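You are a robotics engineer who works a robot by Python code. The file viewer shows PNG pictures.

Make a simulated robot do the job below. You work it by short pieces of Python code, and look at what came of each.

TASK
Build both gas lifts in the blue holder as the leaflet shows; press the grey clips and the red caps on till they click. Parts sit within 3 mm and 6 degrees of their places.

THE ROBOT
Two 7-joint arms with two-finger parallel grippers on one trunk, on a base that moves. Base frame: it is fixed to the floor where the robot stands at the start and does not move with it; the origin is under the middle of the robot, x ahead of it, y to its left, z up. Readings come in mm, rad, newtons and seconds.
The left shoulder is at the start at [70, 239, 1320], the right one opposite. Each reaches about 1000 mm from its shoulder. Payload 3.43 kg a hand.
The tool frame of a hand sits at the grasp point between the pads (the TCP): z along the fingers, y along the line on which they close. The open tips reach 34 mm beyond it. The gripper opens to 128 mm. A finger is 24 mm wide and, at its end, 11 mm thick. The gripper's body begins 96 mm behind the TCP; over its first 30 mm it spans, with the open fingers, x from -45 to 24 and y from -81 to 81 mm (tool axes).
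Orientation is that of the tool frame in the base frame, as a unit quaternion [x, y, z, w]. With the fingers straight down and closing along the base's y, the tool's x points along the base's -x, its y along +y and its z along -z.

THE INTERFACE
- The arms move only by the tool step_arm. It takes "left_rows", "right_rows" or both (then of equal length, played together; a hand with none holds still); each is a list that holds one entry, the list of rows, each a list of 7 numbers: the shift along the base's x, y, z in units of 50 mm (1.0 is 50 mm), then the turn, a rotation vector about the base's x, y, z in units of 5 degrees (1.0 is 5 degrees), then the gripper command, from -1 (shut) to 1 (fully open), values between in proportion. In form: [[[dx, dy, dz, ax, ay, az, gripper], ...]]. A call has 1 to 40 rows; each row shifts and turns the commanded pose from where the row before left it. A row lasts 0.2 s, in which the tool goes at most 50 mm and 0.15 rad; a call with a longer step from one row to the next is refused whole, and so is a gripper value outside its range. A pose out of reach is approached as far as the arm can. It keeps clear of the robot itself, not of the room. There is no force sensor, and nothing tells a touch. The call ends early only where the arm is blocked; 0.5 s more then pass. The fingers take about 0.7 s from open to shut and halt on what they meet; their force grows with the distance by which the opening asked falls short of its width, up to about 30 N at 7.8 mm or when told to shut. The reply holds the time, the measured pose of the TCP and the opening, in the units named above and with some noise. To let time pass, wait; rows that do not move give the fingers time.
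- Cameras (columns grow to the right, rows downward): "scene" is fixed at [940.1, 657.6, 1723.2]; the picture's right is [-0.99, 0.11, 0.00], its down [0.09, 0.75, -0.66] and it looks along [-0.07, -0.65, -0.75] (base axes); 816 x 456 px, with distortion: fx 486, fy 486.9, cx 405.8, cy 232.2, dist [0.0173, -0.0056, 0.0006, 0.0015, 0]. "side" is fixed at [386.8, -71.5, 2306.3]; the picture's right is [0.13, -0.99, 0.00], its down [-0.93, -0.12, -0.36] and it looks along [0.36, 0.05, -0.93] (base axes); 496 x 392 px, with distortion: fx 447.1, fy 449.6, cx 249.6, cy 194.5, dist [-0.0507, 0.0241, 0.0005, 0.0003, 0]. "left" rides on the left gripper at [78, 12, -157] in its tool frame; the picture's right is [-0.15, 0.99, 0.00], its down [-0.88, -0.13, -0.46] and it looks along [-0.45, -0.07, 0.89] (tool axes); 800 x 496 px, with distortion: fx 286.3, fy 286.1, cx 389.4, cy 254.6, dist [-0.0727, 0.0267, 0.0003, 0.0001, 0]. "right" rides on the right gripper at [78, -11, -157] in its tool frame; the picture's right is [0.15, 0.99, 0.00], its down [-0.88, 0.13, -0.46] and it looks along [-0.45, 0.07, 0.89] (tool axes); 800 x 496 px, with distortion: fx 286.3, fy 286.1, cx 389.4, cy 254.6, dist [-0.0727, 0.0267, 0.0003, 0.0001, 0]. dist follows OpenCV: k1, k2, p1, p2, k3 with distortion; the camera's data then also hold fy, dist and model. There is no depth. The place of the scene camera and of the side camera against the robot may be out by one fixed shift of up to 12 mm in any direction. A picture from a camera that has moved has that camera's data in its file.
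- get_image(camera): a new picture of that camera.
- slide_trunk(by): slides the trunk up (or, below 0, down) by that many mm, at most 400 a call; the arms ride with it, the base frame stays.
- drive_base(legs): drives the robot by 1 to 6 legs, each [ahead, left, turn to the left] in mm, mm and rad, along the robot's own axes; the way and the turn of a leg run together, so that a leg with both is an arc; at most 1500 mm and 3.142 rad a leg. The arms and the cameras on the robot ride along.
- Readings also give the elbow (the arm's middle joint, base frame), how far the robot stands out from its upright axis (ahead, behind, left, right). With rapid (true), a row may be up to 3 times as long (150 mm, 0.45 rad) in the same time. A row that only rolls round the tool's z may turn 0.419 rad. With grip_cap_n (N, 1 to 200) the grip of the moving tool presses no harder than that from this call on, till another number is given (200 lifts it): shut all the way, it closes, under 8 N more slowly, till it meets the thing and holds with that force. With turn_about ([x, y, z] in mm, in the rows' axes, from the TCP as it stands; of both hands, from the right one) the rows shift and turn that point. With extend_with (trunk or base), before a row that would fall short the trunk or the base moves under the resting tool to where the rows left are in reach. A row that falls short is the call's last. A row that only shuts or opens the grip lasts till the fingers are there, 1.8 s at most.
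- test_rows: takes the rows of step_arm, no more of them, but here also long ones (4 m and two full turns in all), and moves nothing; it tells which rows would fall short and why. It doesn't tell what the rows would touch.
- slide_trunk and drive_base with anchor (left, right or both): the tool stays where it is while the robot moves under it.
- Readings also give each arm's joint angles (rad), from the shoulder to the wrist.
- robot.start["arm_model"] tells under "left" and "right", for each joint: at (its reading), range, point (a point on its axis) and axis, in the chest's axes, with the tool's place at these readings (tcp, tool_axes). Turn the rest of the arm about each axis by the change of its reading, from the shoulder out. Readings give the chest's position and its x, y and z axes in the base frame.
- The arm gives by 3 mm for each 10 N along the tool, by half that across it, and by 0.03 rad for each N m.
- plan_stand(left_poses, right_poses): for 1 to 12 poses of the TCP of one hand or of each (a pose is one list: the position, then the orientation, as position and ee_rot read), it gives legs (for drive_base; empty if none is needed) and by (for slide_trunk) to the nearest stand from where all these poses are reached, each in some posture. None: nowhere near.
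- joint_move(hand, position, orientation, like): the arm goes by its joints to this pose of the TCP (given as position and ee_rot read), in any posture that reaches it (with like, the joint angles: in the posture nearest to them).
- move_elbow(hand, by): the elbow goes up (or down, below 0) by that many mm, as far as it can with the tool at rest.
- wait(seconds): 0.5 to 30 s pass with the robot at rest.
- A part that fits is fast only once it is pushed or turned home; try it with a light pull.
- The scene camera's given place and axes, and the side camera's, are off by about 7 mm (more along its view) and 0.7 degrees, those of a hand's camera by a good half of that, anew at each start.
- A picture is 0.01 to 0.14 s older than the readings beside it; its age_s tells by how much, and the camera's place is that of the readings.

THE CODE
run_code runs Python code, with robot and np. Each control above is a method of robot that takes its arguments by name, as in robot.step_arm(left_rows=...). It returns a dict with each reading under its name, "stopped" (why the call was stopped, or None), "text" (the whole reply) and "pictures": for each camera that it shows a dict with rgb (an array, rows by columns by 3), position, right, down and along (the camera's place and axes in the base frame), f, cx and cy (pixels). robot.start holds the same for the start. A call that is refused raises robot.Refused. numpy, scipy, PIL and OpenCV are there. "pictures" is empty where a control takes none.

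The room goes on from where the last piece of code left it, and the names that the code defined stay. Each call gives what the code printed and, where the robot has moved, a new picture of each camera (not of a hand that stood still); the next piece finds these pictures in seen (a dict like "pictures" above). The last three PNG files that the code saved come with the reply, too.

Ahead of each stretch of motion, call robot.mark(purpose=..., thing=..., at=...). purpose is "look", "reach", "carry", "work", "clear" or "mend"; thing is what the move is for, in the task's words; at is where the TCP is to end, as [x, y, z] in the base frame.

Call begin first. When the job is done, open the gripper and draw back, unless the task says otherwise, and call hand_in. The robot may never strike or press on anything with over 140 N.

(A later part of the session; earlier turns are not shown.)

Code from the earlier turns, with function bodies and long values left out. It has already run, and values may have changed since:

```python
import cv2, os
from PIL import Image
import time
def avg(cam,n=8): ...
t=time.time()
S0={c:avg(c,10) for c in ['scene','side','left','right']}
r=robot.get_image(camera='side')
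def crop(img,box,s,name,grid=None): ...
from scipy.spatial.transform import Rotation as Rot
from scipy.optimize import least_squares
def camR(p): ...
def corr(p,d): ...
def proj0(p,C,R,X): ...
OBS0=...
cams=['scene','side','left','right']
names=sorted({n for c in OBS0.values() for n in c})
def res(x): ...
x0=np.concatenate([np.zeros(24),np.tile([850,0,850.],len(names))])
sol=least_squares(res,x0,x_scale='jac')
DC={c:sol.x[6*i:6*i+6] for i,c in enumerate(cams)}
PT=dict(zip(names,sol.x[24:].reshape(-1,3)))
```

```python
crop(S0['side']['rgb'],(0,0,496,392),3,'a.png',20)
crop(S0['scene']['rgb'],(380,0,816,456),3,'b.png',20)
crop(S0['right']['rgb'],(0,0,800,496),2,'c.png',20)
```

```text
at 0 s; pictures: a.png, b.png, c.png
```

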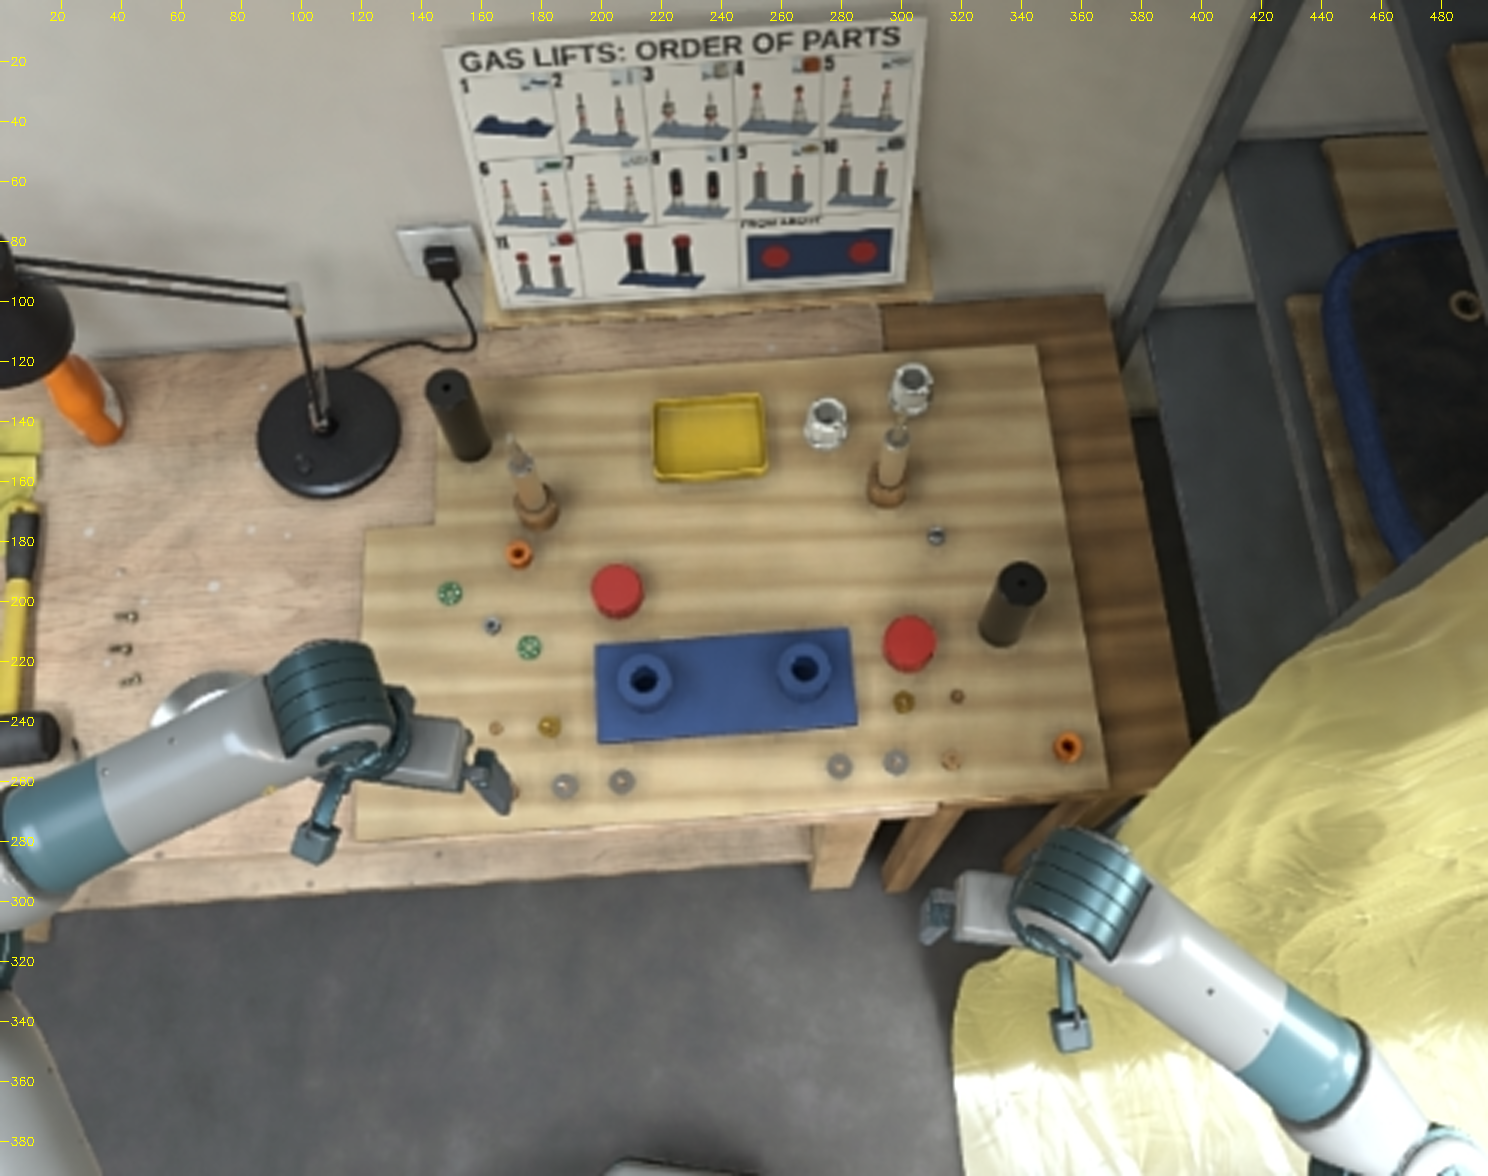

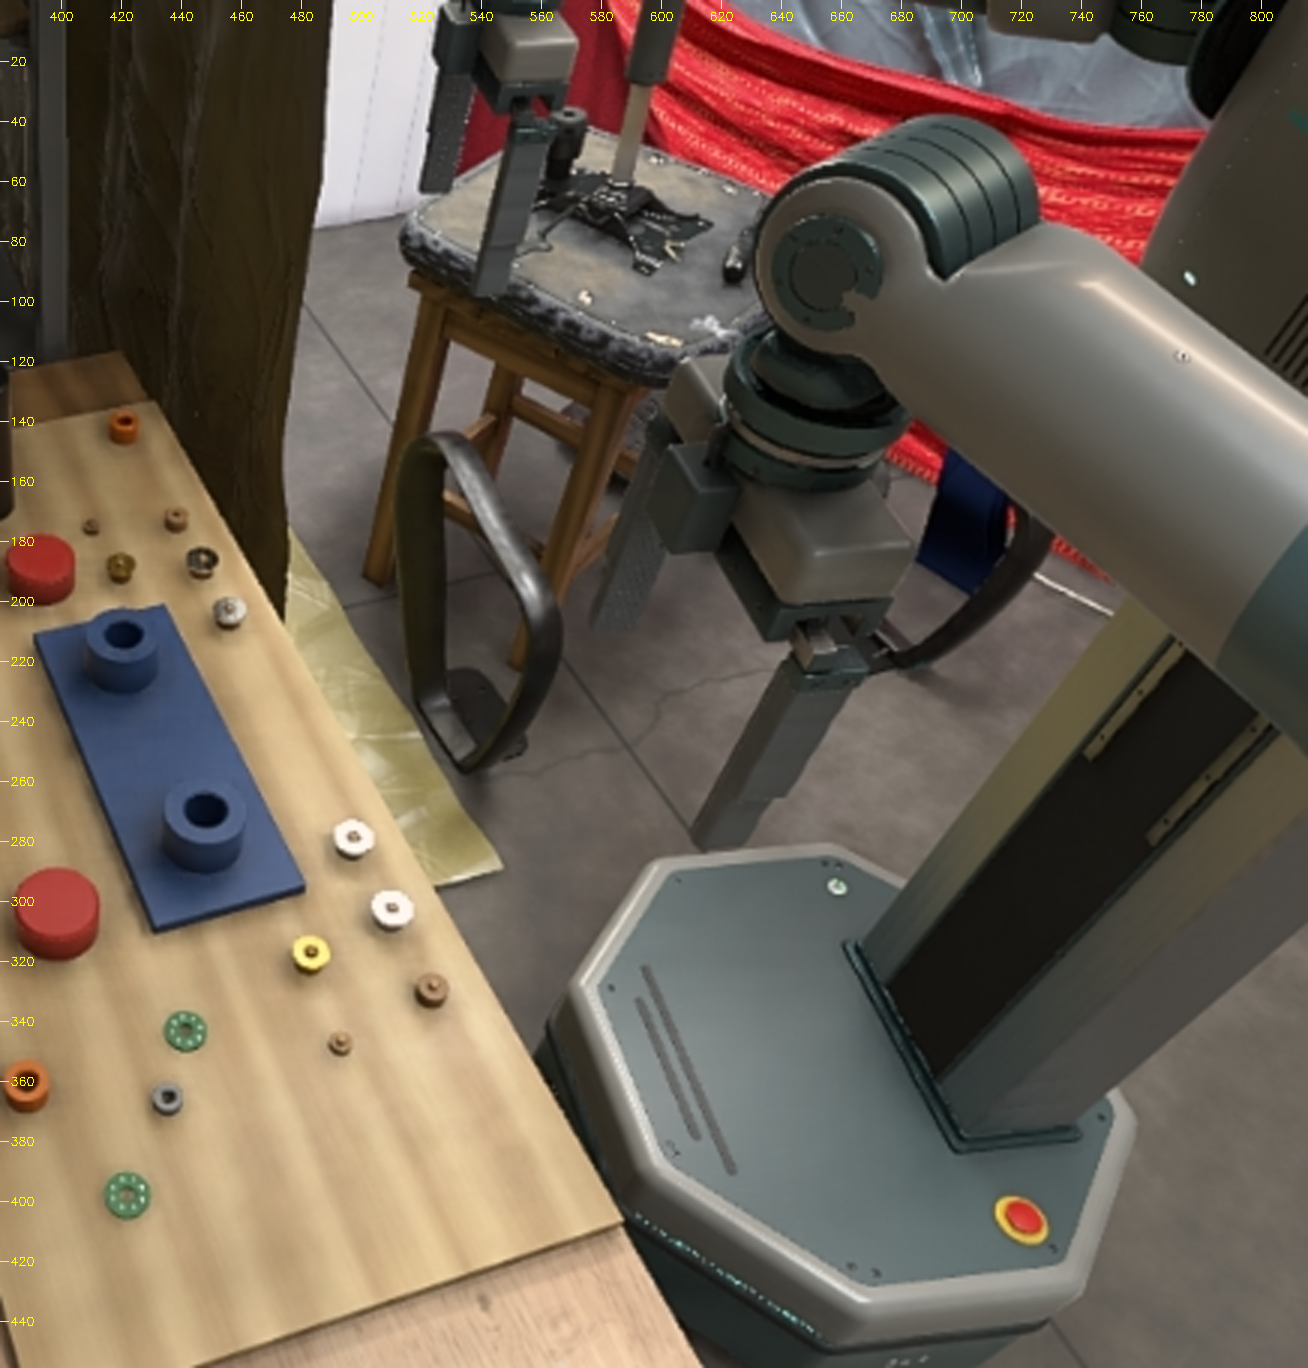

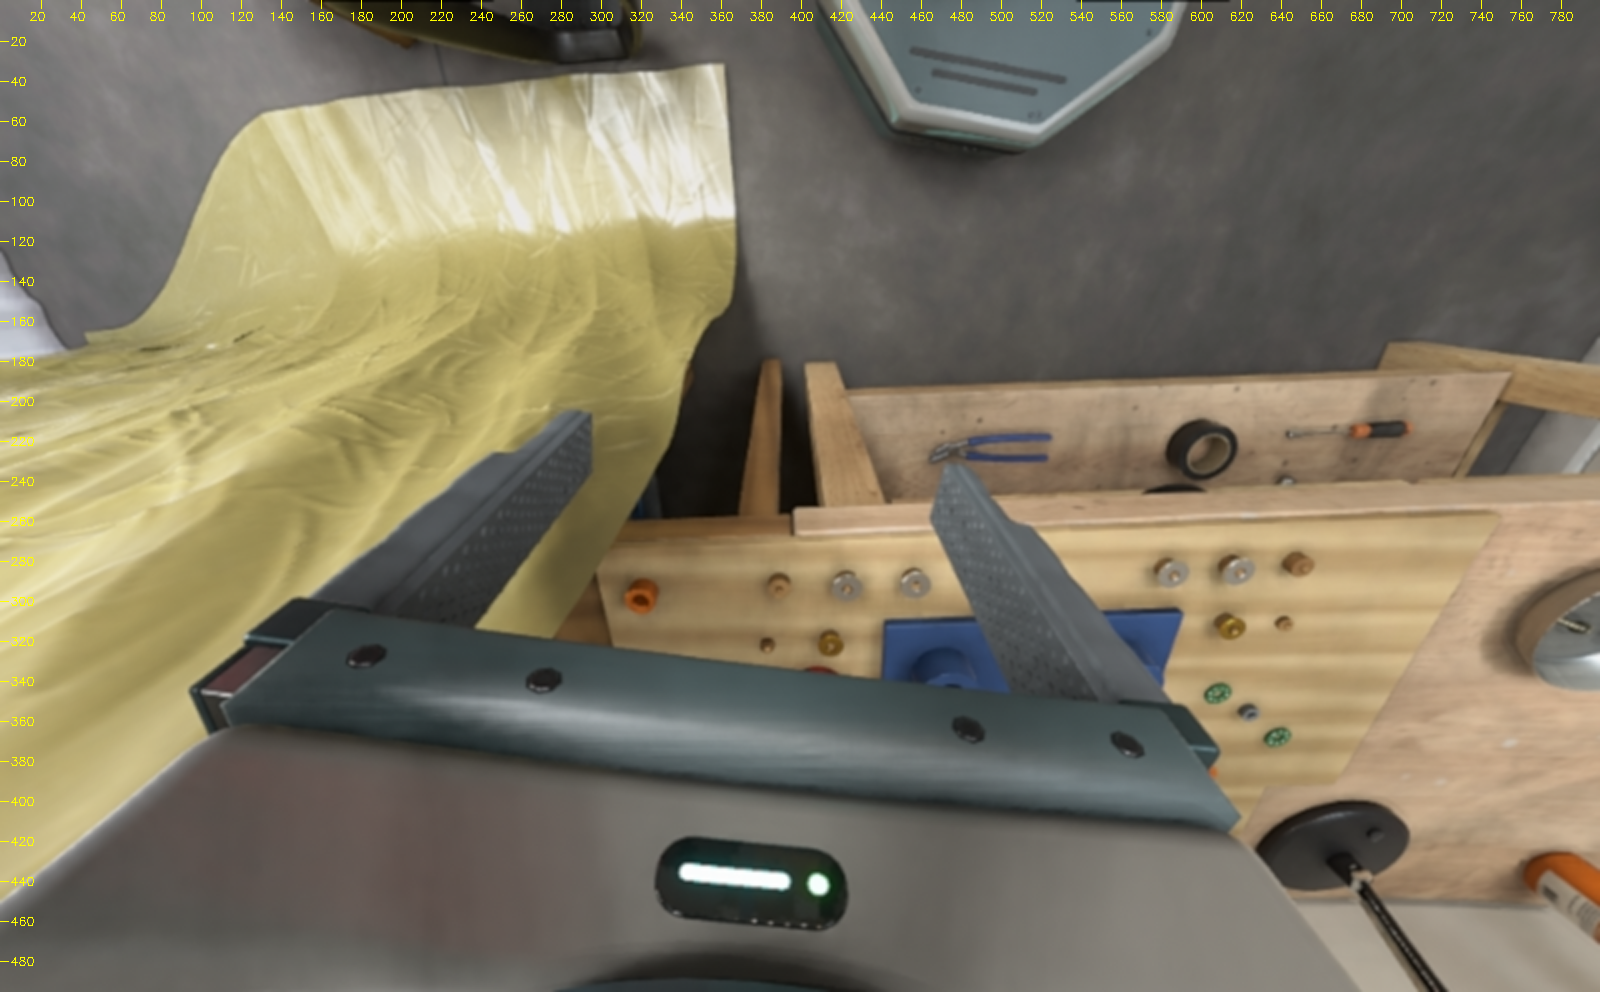

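```python
def ray0(p,C,R,uv):
    K=np.array([[p['f'],0,p['cx']],[0,p['fy'],p['cy']],[0,0,1]])
    n=cv2.undistortPointsIter(np.array(uv,float).reshape(-1,1,2),K,np.array(p['dist'],float),None,None,(3,50,1e-9)).reshape(-1,2)
    d=np.c_[n,np.ones(len(n))]@R.T
    return d/np.linalg.norm(d,axis=1,keepdims=True)
def onz0(c,uv,z):
    C,R=corr(S0[c],DC[c]); d=ray0(S0[c],C,R,uv)
    return C+d*((z-C[2])/d[:,2])[:,None]
def tri0(**kw):
    A=np.zeros((3,3));b=np.zeros(3)
    for c,uv in kw.items():
        C,R=corr(S0[c],DC[c]); d=ray0(S0[c],C,R,uv)[0]; M=np.eye(3)-np.outer(d,d); A+=M;b+=M@C
    return np.linalg.solve(A,b)
print('leaflet TL',tri0(side=(147.5,15),scene=(105.5,192.5)),'TR',tri0(side=(308.5,5.5),scene=(128,7)),'BL',tri0(side=(167,102.5),scene=(255,324)),'BR',tri0(side=(301,93.5),scene=(231,142)))
print('shelf FL',tri0(side=(161.5,108.5),scene=(267,337)),'FR',tri0(side=(310,99),scene=(239,141)))
print('mat corners',tri0(side=(118.5,279.5),scene=(587,406.5),left=(479,147),right=(749,255.5)),tri0(side=(369,262),scene=(431.3,133)),tri0(side=(144.5,174),scene=(377.3,425)))
print('legs',onz0('side',[(270,296),(283,295),(295,296.5),(8,312)],0),onz0('right',[(403,181),(418,181),(385,179),(694,171)],0))
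print('sheet on floor',onz0('right',[(361,32),(367,140),(362,155),(130,56),(42,166)],0),onz0('scene',[(547,289)],0))
print('base front',onz0('side',[(210,386)],250),tri0(right=(447,60),scene=(570,327)))
print('sheet edge rays');
for z in (300,600,900,1100,1300): print(z,onz0('side',[(318,330),(365,285),(400,240),(440,207),(495,180)],z)[:,:2].ravel(), onz0('scene',[(475,180),(487,60),(490,5),(403,100),(403,5)],z)[:,:2].ravel())
print('lamp',onz0('side',[(109,143)],905),onz0('side',[(98,100)],1300), onz0('side',[(20,110)],1300))
```

```text
leaflet TL [1188.08  295.06 1398.35] TR [1269.73 -115.31 1395.67] BL [1113.66  280.64 1106.44] BR [1191.34 -130.94 1117.57]
shelf FL [1097.66  297.17 1094.39] FR [1186.37 -161.28 1096.65]
mat corners [587.26 378.02 889.57] [ 742.88 -410.05  885.82] [952.83 368.4  890.26]
legs [[ 730.21 -125.15    0.  ]
 [ 743.25 -190.18    0.  ]
 [ 743.19 -251.39    0.  ]
 [ 480.4  1187.88    0.  ]] [[ 741.23 -180.38    0.  ]
 [ 730.83 -112.21    0.  ]
 [ 744.44 -263.47    0.  ]
 [ 477.31 1160.59    0.  ]]
sheet on floor [[  200.54  -433.57     0.  ]
 [  588.    -364.75     0.  ]
 [  653.96  -379.37     0.  ]
 [  401.74 -1338.51     0.  ]
 [  907.74 -1861.51    -0.  ]] [[ 208.33 -428.4    -0.  ]]
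base front [[286.19  92.21 250.  ]] [ 277.35 -121.12  231.5 ]
sheet edge rays
300 [  566.98  -339.65   784.32  -534.13  1010.55  -688.54  1196.    -878.68  1370.2  -1153.94] [  471.47  -814.9    208.77 -1755.6     44.11 -2405.72   713.28 -1432.51   599.62 -2473.25]
600 [ 539.9  -300.03  724.62 -465.31  916.88 -596.54 1074.5  -758.14 1222.54 -992.08] [  568.61  -505.28   360.9  -1249.06   230.71 -1763.09   759.8   -993.6    669.94 -1816.48]
900 [ 512.82 -260.4   664.91 -396.49  823.22 -504.54  952.99 -637.6  1074.89 -830.21] [  665.75  -195.66   513.03  -742.52   417.31 -1120.46   806.32  -554.7    740.25 -1159.72]
1100 [ 494.77 -233.99  625.11 -350.61  760.77 -443.21  871.99 -557.24  976.45 -722.31] [ 730.51   10.75  614.45 -404.83  541.71 -692.04  837.34 -262.09  787.12 -721.87]
1300 [ 476.72 -207.57  585.31 -304.73  698.33 -381.88  790.99 -476.88  878.02 -614.4 ] [ 795.27  217.17  715.87  -67.14  666.11 -263.62  868.35   30.51  834.   -284.03]
lamp [[1049.02  513.24  905.  ]] [[ 981.44  405.9  1300.  ]] [[ 928.36  605.03 1300.  ]]
at 0 s; pictures: none, as the robot has not moved
```

```python
a=np.hstack([cv2.resize(S0['left']['rgb'][195:315,235:325],None,fx=7,fy=7,interpolation=cv2.INTER_CUBIC),cv2.resize(S0['left']['rgb'][195:315,470:560],None,fx=7,fy=7,interpolation=cv2.INTER_CUBIC)])
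Image.fromarray(a).save('a.png')
src=np.float32([(147.5,15),(308.5,5.5),(301,93.5),(167,102.5)]); dst=np.float32([(0,0),(1680,0),(1680,1188),(0,1188)])
b=cv2.warpPerspective(S0['side']['rgb'],cv2.getPerspectiveTransform(src,dst),(1680,1188),flags=cv2.INTER_LANCZOS4); Image.fromarray(b).save('b.png')
src=np.float32([(105.5,192.5),(128,7),(231,142),(255,324)])
c=cv2.warpPerspective(S0['scene']['rgb'],cv2.getPerspectiveTransform(src,dst),(1680,1188),flags=cv2.INTER_LANCZOS4); Image.fromarray(c).save('c.png')
```

```text
at 0 s; pictures: a.png, b.png, c.png
```

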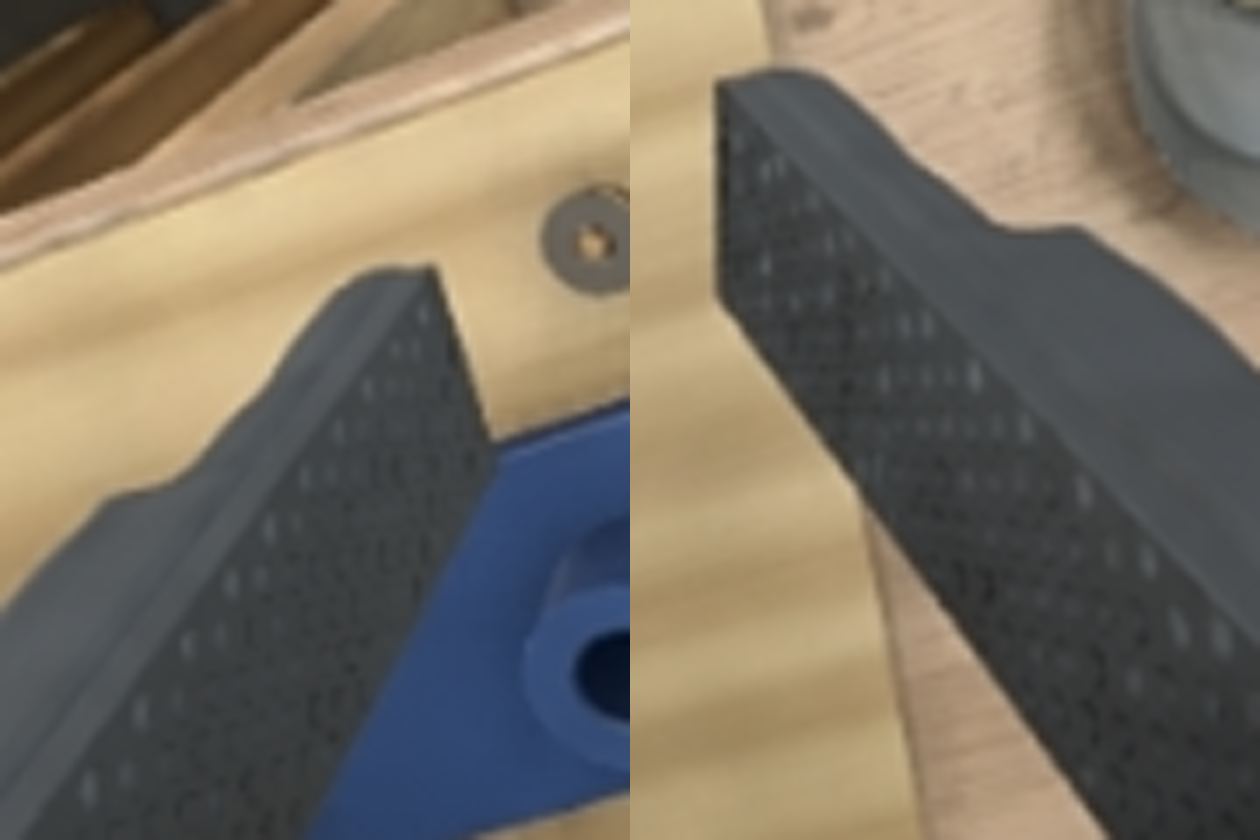

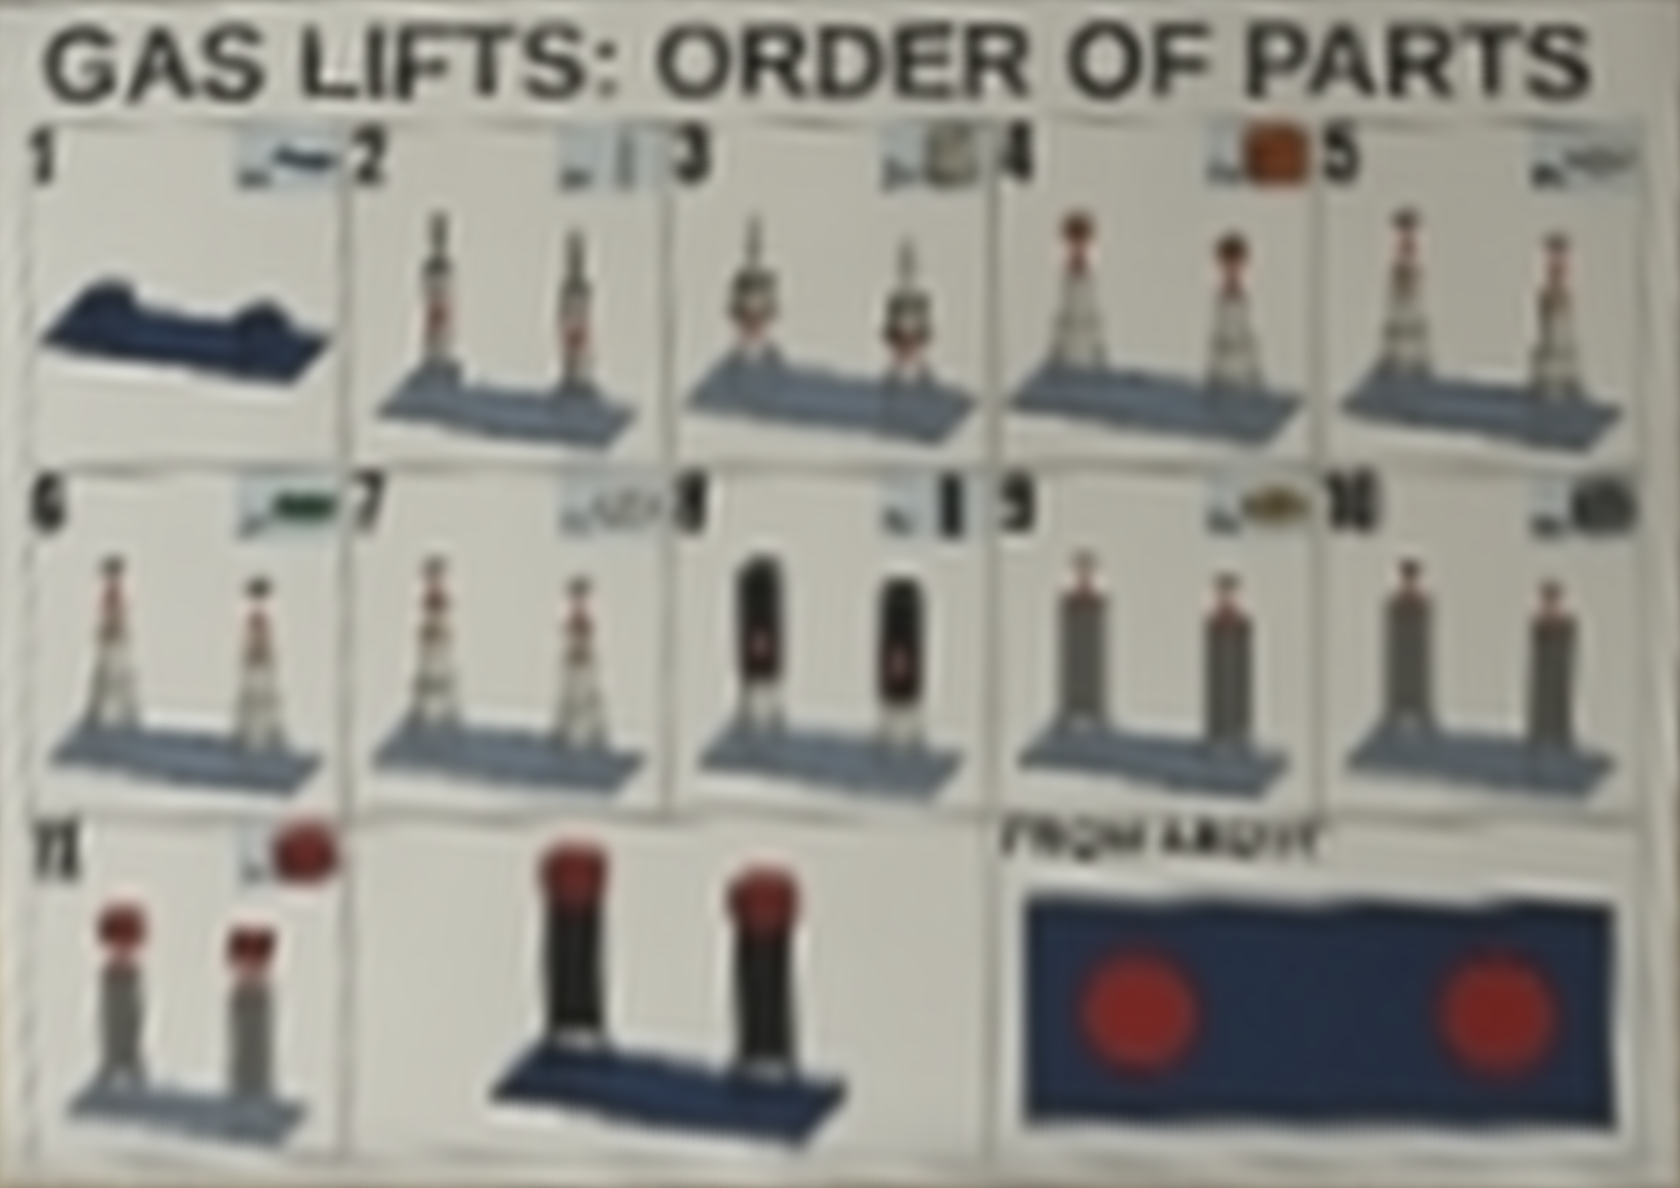

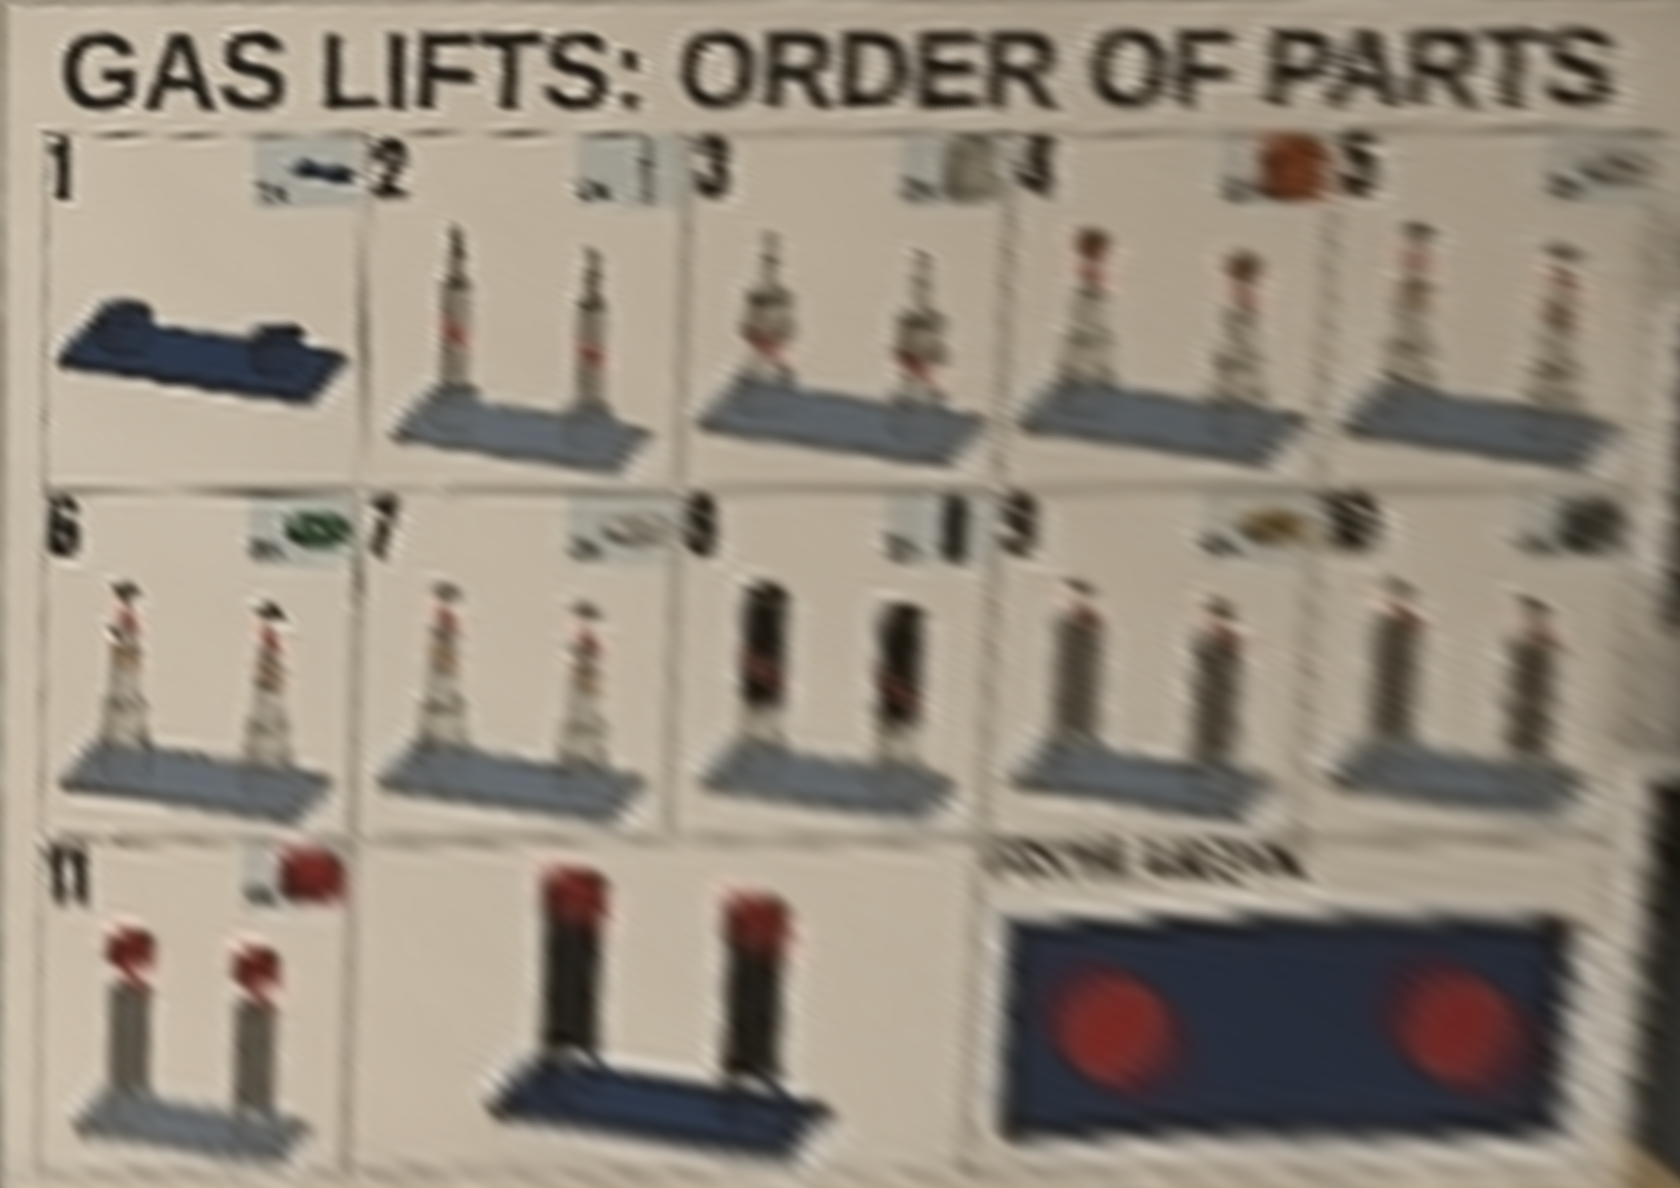

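```python
st=robot.start
for h in('left','right'):
    Rt=Rot.from_quat(st[h+'_ee_rot']).as_matrix(); T=np.array(st[h+'_position'])
    print(h,'mount',Rt.T@(S0[h]['position']-T),np.round(Rt.T@camR(S0[h]),4).T.tolist())
h='left';Rt=Rot.from_quat(st[h+'_ee_rot']).as_matrix(); T=np.array(st[h+'_position'])
C=Rt.T@(S0[h]['position']-T); R=Rt.T@camR(S0[h])
for uv,y in(((296.4,232.5),-64),((305.5,259.5),-64),((481.8,205.9),64),((481.8,237.4),64)):
    d=ray0(S0[h],C,R,uv)[0]; print(C+d*(y-C[1])/d[1], C+d*(34-C[2])/d[2])
a=np.hstack([cv2.resize(S0['right']['rgb'][195:315,235:325],None,fx=7,fy=7,interpolation=cv2.INTER_CUBIC),cv2.resize(S0['right']['rgb'][195:315,450:540],None,fx=7,fy=7,interpolation=cv2.INTER_CUBIC)])
Image.fromarray(a).save('a.png')
AM=st['arm_model']
def fk(h,q,pts=False):
    m=AM[h]; R=np.eye(3); t=np.zeros(3); P=[]
    for i in range(7):
        a=np.array(m['axis'][i]); a/=np.linalg.norm(a); p=np.array(m['point'][i])
        P.append(R@p+t)
        Ri=Rot.from_rotvec(a*(q[i]-m['at'][i])).as_matrix()
        t=R@(p-Ri@p)+t; R=R@Ri
    out=(R@np.array(m['tcp'])+t,R@np.array(m['tool_axes']).T)
    return out+(np.array(P),) if pts else out
for h in('left','right'):
    P=np.array(AM[h]['point']); print(np.linalg.norm(P[3]-P[1]),np.linalg.norm(P[5]-P[3]),np.linalg.norm(np.array(AM[h]['tcp'])-P[5]))
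    for e in (0.035,0.5,1.0,1.5,2.0,2.51):
        q=np.array(AM[h]['at']); q[3]=e; P=fk(h,q,True)[2]; print(e,np.linalg.norm(P[5]-P[1]))
print(st['text'])
```

```text
left mount [  77.4    11.09 -157.42] [[-0.1464, 0.9892, -0.0031], [-0.881, -0.1318, -0.4544], [-0.4499, -0.0638, 0.8908]]
right mount [  75.6   -10.09 -157.12] [[0.1465, 0.9892, 0.0021], [-0.8811, 0.1314, -0.4543], [-0.4497, 0.0647, 0.8908]]
[ 11.09 -64.    27.  ] [  8.58 -66.85  34.  ]
[-11.14 -64.    28.07] [-13.98 -66.4   34.  ]
[12.23 64.   24.76] [ 8.93 66.68 34.  ]
[-11.    64.    25.15] [-15.28  66.57  34.  ]
429.70147777265095 338.149493567564 236.0061439878208
0.035 766.0535075779186
0.5 757.7484850965318
1.0 704.0768079855001
1.5 607.5341740925105
2.0 474.66428546948475
2.51 312.1712060558134
429.68156814087337 338.1897248586953 236.0061228019307
0.035 766.0763675018748
0.5 757.7621006990954
1.0 704.0787696405628
1.5 607.5232152340745
2.0 474.6393589479024
2.51 312.13004632828495
time: 0.0
left_position: [593.9, 237.1, 1203.1]
left_ee_rot: [0.0, 1.0, -0.001, 0.0]
left_opening: 127.9
left_joint angles: [1.695, 0.754, -1.414, 1.796, -1.429, 1.782, -2.075]
left_elbow: [400.0, 509.2, 1364.5]
right_position: [538.8, -269.8, 1161.5]
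right_ee_rot: [0.0, 1.0, 0.001, 0.0]
right_opening: 128.0
right_joint angles: [1.335, 0.827, -1.012, 2.012, -1.557, 1.983, -1.998]
right_elbow: [376.5, -536.2, 1263.8]
trunk travel left (down, up): [-800.0, 140.0]
robot x, y, heading: [-0.9, 3.5, 0.003]
stands out: [647.0, 299.0, 585.0, 619.0]
chest position: [6.2, -1.1, 1319.8]
chest axes: [[1.0, 0.0, -0.0042], [0.0, 1.0, 0.0001], [0.0042, -0.0001, 1.0]]
at 0 s; pictures: a.png
```

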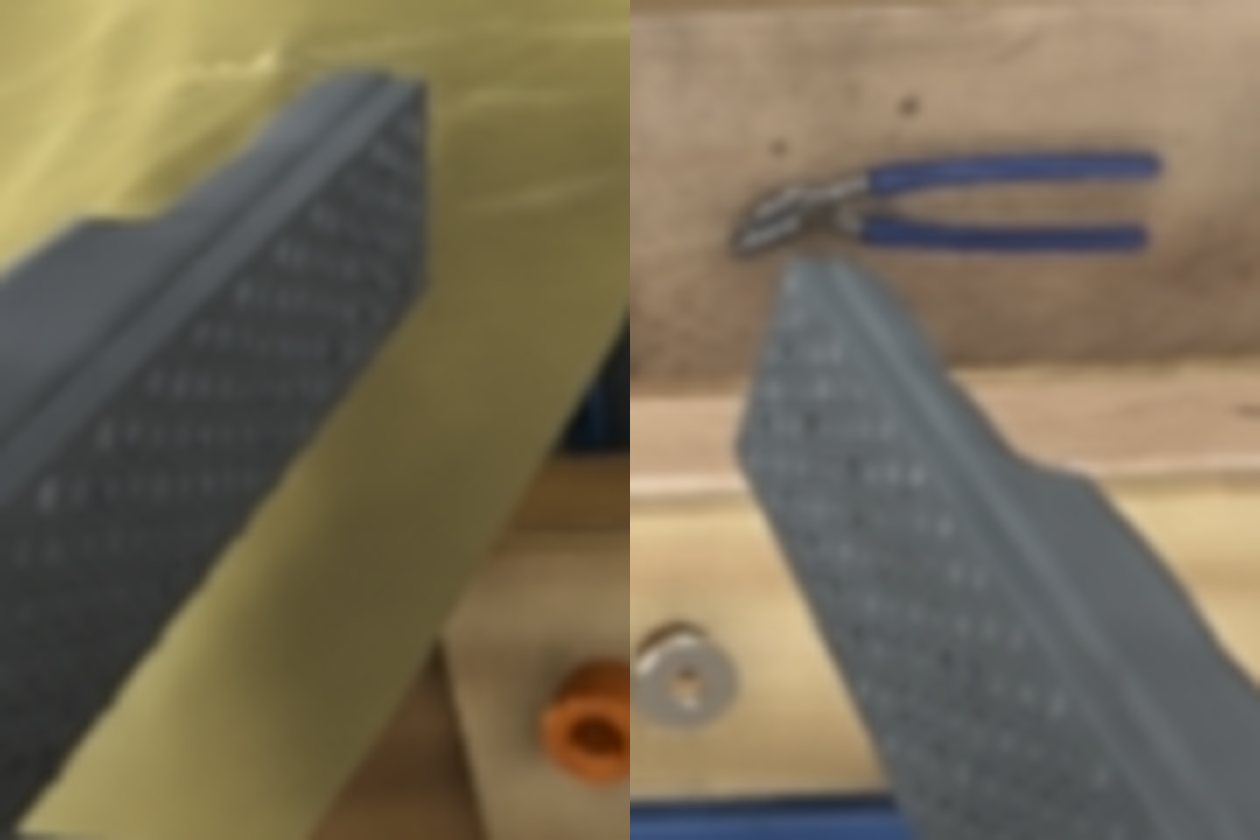

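```python
import matplotlib; matplotlib.use('Agg')
```

```text
Traceback (most recent call last):
  File "code9", line 2, in <module>
    import matplotlib; matplotlib.use('Agg')
    ^^^^^^^^^^^^^^^^^
ModuleNotFoundError: No module named 'matplotlib'
at 0 s; pictures: none, as the robot has not moved
```

```python
def samp(img,uv):
    return cv2.remap(img,uv[...,0].astype(np.float32),uv[...,1].astype(np.float32),cv2.INTER_LINEAR,borderValue=np.nan)
gs=S0['side']['f32'].mean(2); gr=S0['right']['f32'].mean(2)
Cs,Rs=corr(S0['side'],DC['side']); Cr,Rr=corr(S0['right'],DC['right'])
ys=np.arange(-900,-330,4.);zs=np.arange(1500,300,-4.)
Y,Z=np.meshgrid(ys,zs); tiles=[]
for x in (560,600,640,680):
    X=np.stack([x-(Y+350)*0.2,Y,Z],-1).reshape(-1,3)
    a=samp(S0['side']['f32'],proj0(S0['side'],Cs,Rs,X).reshape(*Y.shape,2)); b=samp(S0['right']['f32'],proj0(S0['right'],Cr,Rr,X).reshape(*Y.shape,2))
    tiles.append(np.vstack([a,b]))
Image.fromarray(cv2.resize(np.nan_to_num(np.hstack(tiles)).clip(0,255).astype(np.uint8),None,fx=2,fy=2)).save('a.png')
for uv in [(362,155),(300,165),(250,170),(200,165),(150,172),(100,174)]: print(uv,onz0('right',[uv],0))
TH=np.radians(11.15); RT=Rot.from_euler('z',TH).as_matrix()
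def Rtool(yaw,tilt=0):
    return Rot.from_euler('z',yaw,degrees=True).as_matrix()@Rot.from_euler('y',-tilt,degrees=True).as_matrix()@np.diag([-1.,1,-1])
def ik(h,T,R,base,zs,ez,q0):
    Rb=Rot.from_euler('z',base[2]).as_matrix(); o=np.array([base[0],base[1],zs])+Rb@[10,0,0]
    Tc=Rb.T@(T-o); Rc=Rb.T@R; rg=np.array(AM[h]['range'])
    def f(q):
        t,r,P=fk(h,q,True)
        return np.r_[t-Tc,300*Rot.from_matrix(r@Rc.T).as_rotvec(),0.02*(P[3][2]-ez)]
    s=least_squares(f,q0,bounds=(rg[:,0]+.05,rg[:,1]-.05),max_nfev=60)
    P=fk(h,s.x,True)[2]
    return s.x,np.linalg.norm(s.fun[:6]),Rb@P[3]+o
base=(165,-64,np.radians(-44))
tg=dict(cartL=(979,250,1015,0,0),cartR=(1058,-142,1015,0,0),HLhi=(786,95,1170,0,0),HRhi=(819,-73,1170,0,0),HLt=(786,95,1130,-15,40),HRt=(819,-73,1130,-15,40),w1=(1115,-62,930,-12,40),w2=(1172,-156,930,-15,40),oL=(923,262,930,0,0),oR=(778,-360,930,-20,0),sL1=(682,105,935,0,0),sL2h=(670,164,1000,0,0),sR2=(739,-181,935,0,0),g2=(870,333,925,0,0),tL=(1057,346,1020,20,20),tR=(908,-283,1020,-20,0),cR=(1006,-204,925,0,0),HLtube=(786,95,1240,0,0))
for n,t in tg.items():
    q,e,el=ik('left',np.array(t[:3],float),Rtool(t[3],t[4]),base,1400,-60,np.array(AM['left']['at']))
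    print(n,q,round(e,1),el.round())
```

```text
(362, 155) [[ 653.96 -379.37    0.  ]]
(300, 165) [[ 736.48 -653.      0.  ]]
(250, 170) [[ 790.08 -883.61    0.  ]]
(200, 165) [[  797.83 -1117.13     0.  ]]
(150, 172) [[  862.51 -1363.51     0.  ]]
(100, 174) [[  905.75 -1608.1      0.  ]]
cartL [ 2.15  1.65 -2.52  1.34 -1.53  1.21 -2.67] 0.0 [ 684.  364. 1370.]
cartR [ 1.38  0.87 -1.68  0.91 -1.51  1.3  -2.33] 0.0 [ 810.   70. 1340.]
HLhi [ 2.25  1.81 -2.1   2.23 -1.61  1.77 -1.92] 0.0 [ 644.  394. 1340.]
HRhi [ 1.    1.28 -0.87  2.07 -1.64  1.77 -1.65] 0.0 [ 762.  254. 1340.]
HLt [ 1.85  2.08 -2.08  2.46 -2.39  1.11 -2.09] 41.3 [ 530.  455. 1334.]
HRt [ 0.7   1.38 -0.96  2.46 -2.53  1.53 -1.57] 12.2 [ 735.  296. 1330.]
w1 [ 1.39  1.05 -2.19  1.28 -2.5   0.52 -1.49] 0.0 [ 799.  153. 1340.]
w2 [ 1.44  0.71 -2.52  0.86 -1.91  0.27 -1.76] 0.0 [ 807.   16. 1332.]
oL [ 1.85  1.65 -2.52  1.44 -1.5   0.91 -2.6 ] 0.0 [ 677.  371. 1371.]
oR [ 1.45  0.53 -2.04  1.45 -1.62  1.03 -1.76] 0.0 [ 791.  -70. 1340.]
sL1 [ 1.66  1.66 -2.52  2.31 -2.23  0.99 -1.52] 0.0 [ 671.  376. 1372.]
sL2h [ 1.79  2.06 -2.31  2.41 -2.05  1.3  -1.92] 0.0 [ 533.  455. 1340.]
sR2 [ 1.4   0.94 -2.03  1.97 -1.92  1.08 -1.23] 0.0 [ 808.  104. 1340.]
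g2 [ 1.89  1.9  -2.43  1.5  -1.65  1.02 -2.7 ] 0.0 [ 598.  425. 1340.]
tL [ 2.17  1.71 -2.52  1.2  -1.77  0.95 -2.39] 0.0 [ 668.  377. 1355.]
tR [ 1.39  0.77 -1.67  1.35 -1.65  1.33 -2.13] 0.0 [ 809.   29. 1340.]
cR [ 1.44  0.7  -2.18  0.93 -1.19  0.97 -2.23] 0.0 [ 807.    3. 1340.]
HLtube [ 2.43  1.78 -2.05  2.21 -1.47  1.96 -1.88] 0.0 [ 661.  381. 1346.]
at 0 s; pictures: a.png
```

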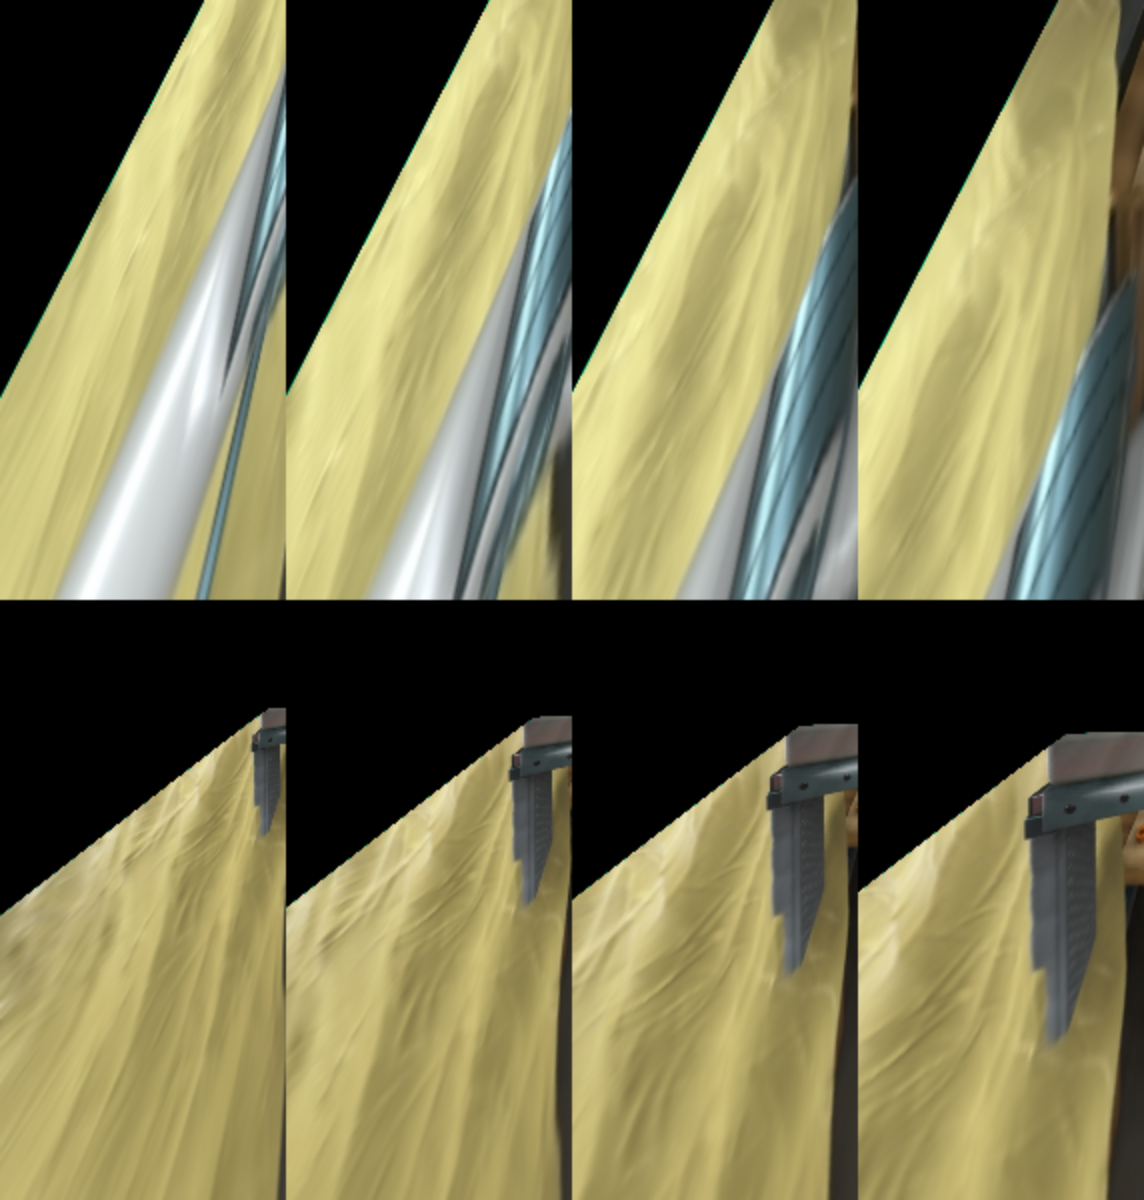

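```python
def tb(u,v,z=0): return RT@np.array([u,v,z],float)
b=tb(258,-122); base=(b[0],b[1],TH+np.radians(-25)); print(base)
tg=dict(cartL=(979,250,1015,0,0,1320),cartLh=(979,250,1140,0,0,1320),cartR=(1058,-142,1015,0,0,1320),cartRh=(1058,-142,1140,0,0,1320),HLc=(786,95,1080,0,0,1320),HLt=(780,95,1130,20,18,1320),HLt2=(780,95,1130,-60,18,1320),HLt3=(780,95,1000,20,18,1320),HRt=(809,-73,1130,0,30,1320),HRt2=(809,-73,1000,0,30,1320),w1=(1119,-64,940,0,18,1320),w2=(1172,-159,938,0,30,1320),
 HLhi=(786,95,1170,0,0,1420),HRhi=(819,-73,1170,0,0,1420),oL=(923,262,930,0,0,1420),oR=(778,-360,930,-20,0,1420),sL1=(682,105,935,0,0,1420),sL2h=(670,164,1000,0,0,1420),sR2=(739,-181,935,0,0,1420),g2=(870,333,925,0,0,1420),tL=(1050,346,1020,20,20,1420),tR=(908,-283,1020,-20,0,1420),cR=(1006,-204,925,0,0,1420),HLtube=(786,95,1240,0,0,1420))
for n,t in tg.items():
    q,e,el=ik('left',np.array(t[:3],float),Rtool(t[3],t[4]),base,t[5],0,np.array(AM['left']['at']))
    print(n,q,round(e,1),el.round())
print('chair arm',tri0(scene=(535,256),right=(290,28)),tri0(scene=(535,256),left=(160,62)),onz0('scene',[(505,194),(552,222)],0))
d=np.array([310,-340,880])-np.array(st['right_position'])
print(robot.test_rows(right_rows=[[list(d/50/10)+[0,0,0,1]]*10])['text'])
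```

```text
(np.float64(276.7222094455441), np.float64(-69.80557857060154), np.float64(-0.24172810140121465))
cartL [ 1.6   1.09 -1.81  1.59 -1.56  1.36 -2.41] 0.0 [ 713.  446. 1320.]
cartLh [ 1.54  1.1  -1.38  1.59 -1.58  1.74 -2.41] 0.0 [ 711.  448. 1320.]
cartR [ 1.59  0.21 -1.88  0.92 -1.37  1.34 -2.22] 0.0 [ 834.  102. 1320.]
cartRh [ 1.55  0.22 -1.32  0.93 -1.73  1.75 -2.21] 0.0 [ 834.  105. 1320.]
HLc [ 1.57  1.04 -1.59  2.3  -1.58  1.56 -1.64] 0.0 [ 729.  428. 1320.]
HLt [ 1.54  0.96 -1.4   2.46 -1.73  1.83 -1.09] 9.3 [ 751.  402. 1319.]
HLt2 [ 1.53  1.23 -1.41  2.43 -1.6   1.37 -2.74] 0.0 [ 668.  486. 1320.]
HLt3 [ 1.61  0.92 -1.99  2.46 -2.12  1.49 -0.94] 0.0 [ 759.  391. 1320.]
HRt [ 1.56  0.53 -1.52  2.37 -2.01  1.85 -1.14] 0.0 [ 826.  237. 1320.]
HRt2 [ 1.6   0.47 -2.    2.31 -2.28  1.54 -0.94] 0.0 [ 831.  212. 1320.]
w1 [ 1.61  0.32 -2.2   1.08 -1.53  0.88 -2.06] 0.0 [ 836.  150. 1320.]
w2 [ 1.59 -0.   -2.52  0.74 -1.32  0.68 -2.03] 0.0 [ 818.   23. 1302.]
HLhi [ 1.57  1.04 -1.62  2.29 -1.6   1.53 -1.64] 0.0 [ 730.  428. 1420.]
HRhi [ 1.57  0.6  -1.62  2.03 -1.59  1.53 -1.47] 0.0 [ 819.  265. 1420.]
oL [ 1.66  0.93 -2.51  1.58 -1.5   0.71 -2.31] 0.0 [ 750.  403. 1420.]
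oR [ 1.56 -0.35 -2.45  1.16 -1.13  0.79 -1.91] 0.0 [ 750. -112. 1394.]
sL1 [ 1.55  0.77 -2.52  2.32 -2.35  0.94 -1.07] 0.0 [ 786.  343. 1387.]
sL2h [ 1.68  1.06 -2.49  2.46 -2.23  1.04 -1.34] 4.5 [ 716.  443. 1421.]
sR2 [ 1.62  0.03 -2.4   1.81 -1.75  0.76 -1.06] 0.0 [ 821.   33. 1420.]
g2 [ 1.67  1.14 -2.52  1.68 -1.63  0.72 -2.35] 0.0 [ 691.  467. 1415.]
tL [ 1.65  1.07 -2.23  1.45 -1.82  0.82 -1.99] 0.0 [ 715.  443. 1420.]
tR [ 1.61 -0.05 -2.19  1.15 -1.24  1.03 -2.16] 0.0 [ 809.   -4. 1420.]
cR [ 1.46 -0.09 -2.52  0.71 -0.83  0.92 -2.3 ] 0.1 [ 800.  -11. 1347.]
HLtube [ 1.54  1.02 -1.35  2.28 -1.46  1.73 -1.63] 0.0 [ 733.  424. 1420.]
chair arm [ 169.5  -737.56 -156.66] [ 143.44 -741.28 -159.4 ] [[  245.66 -1006.99     0.  ]
 [   69.76  -797.08     0.  ]]
every row is in reach
at 0 s; pictures: scene, side
```

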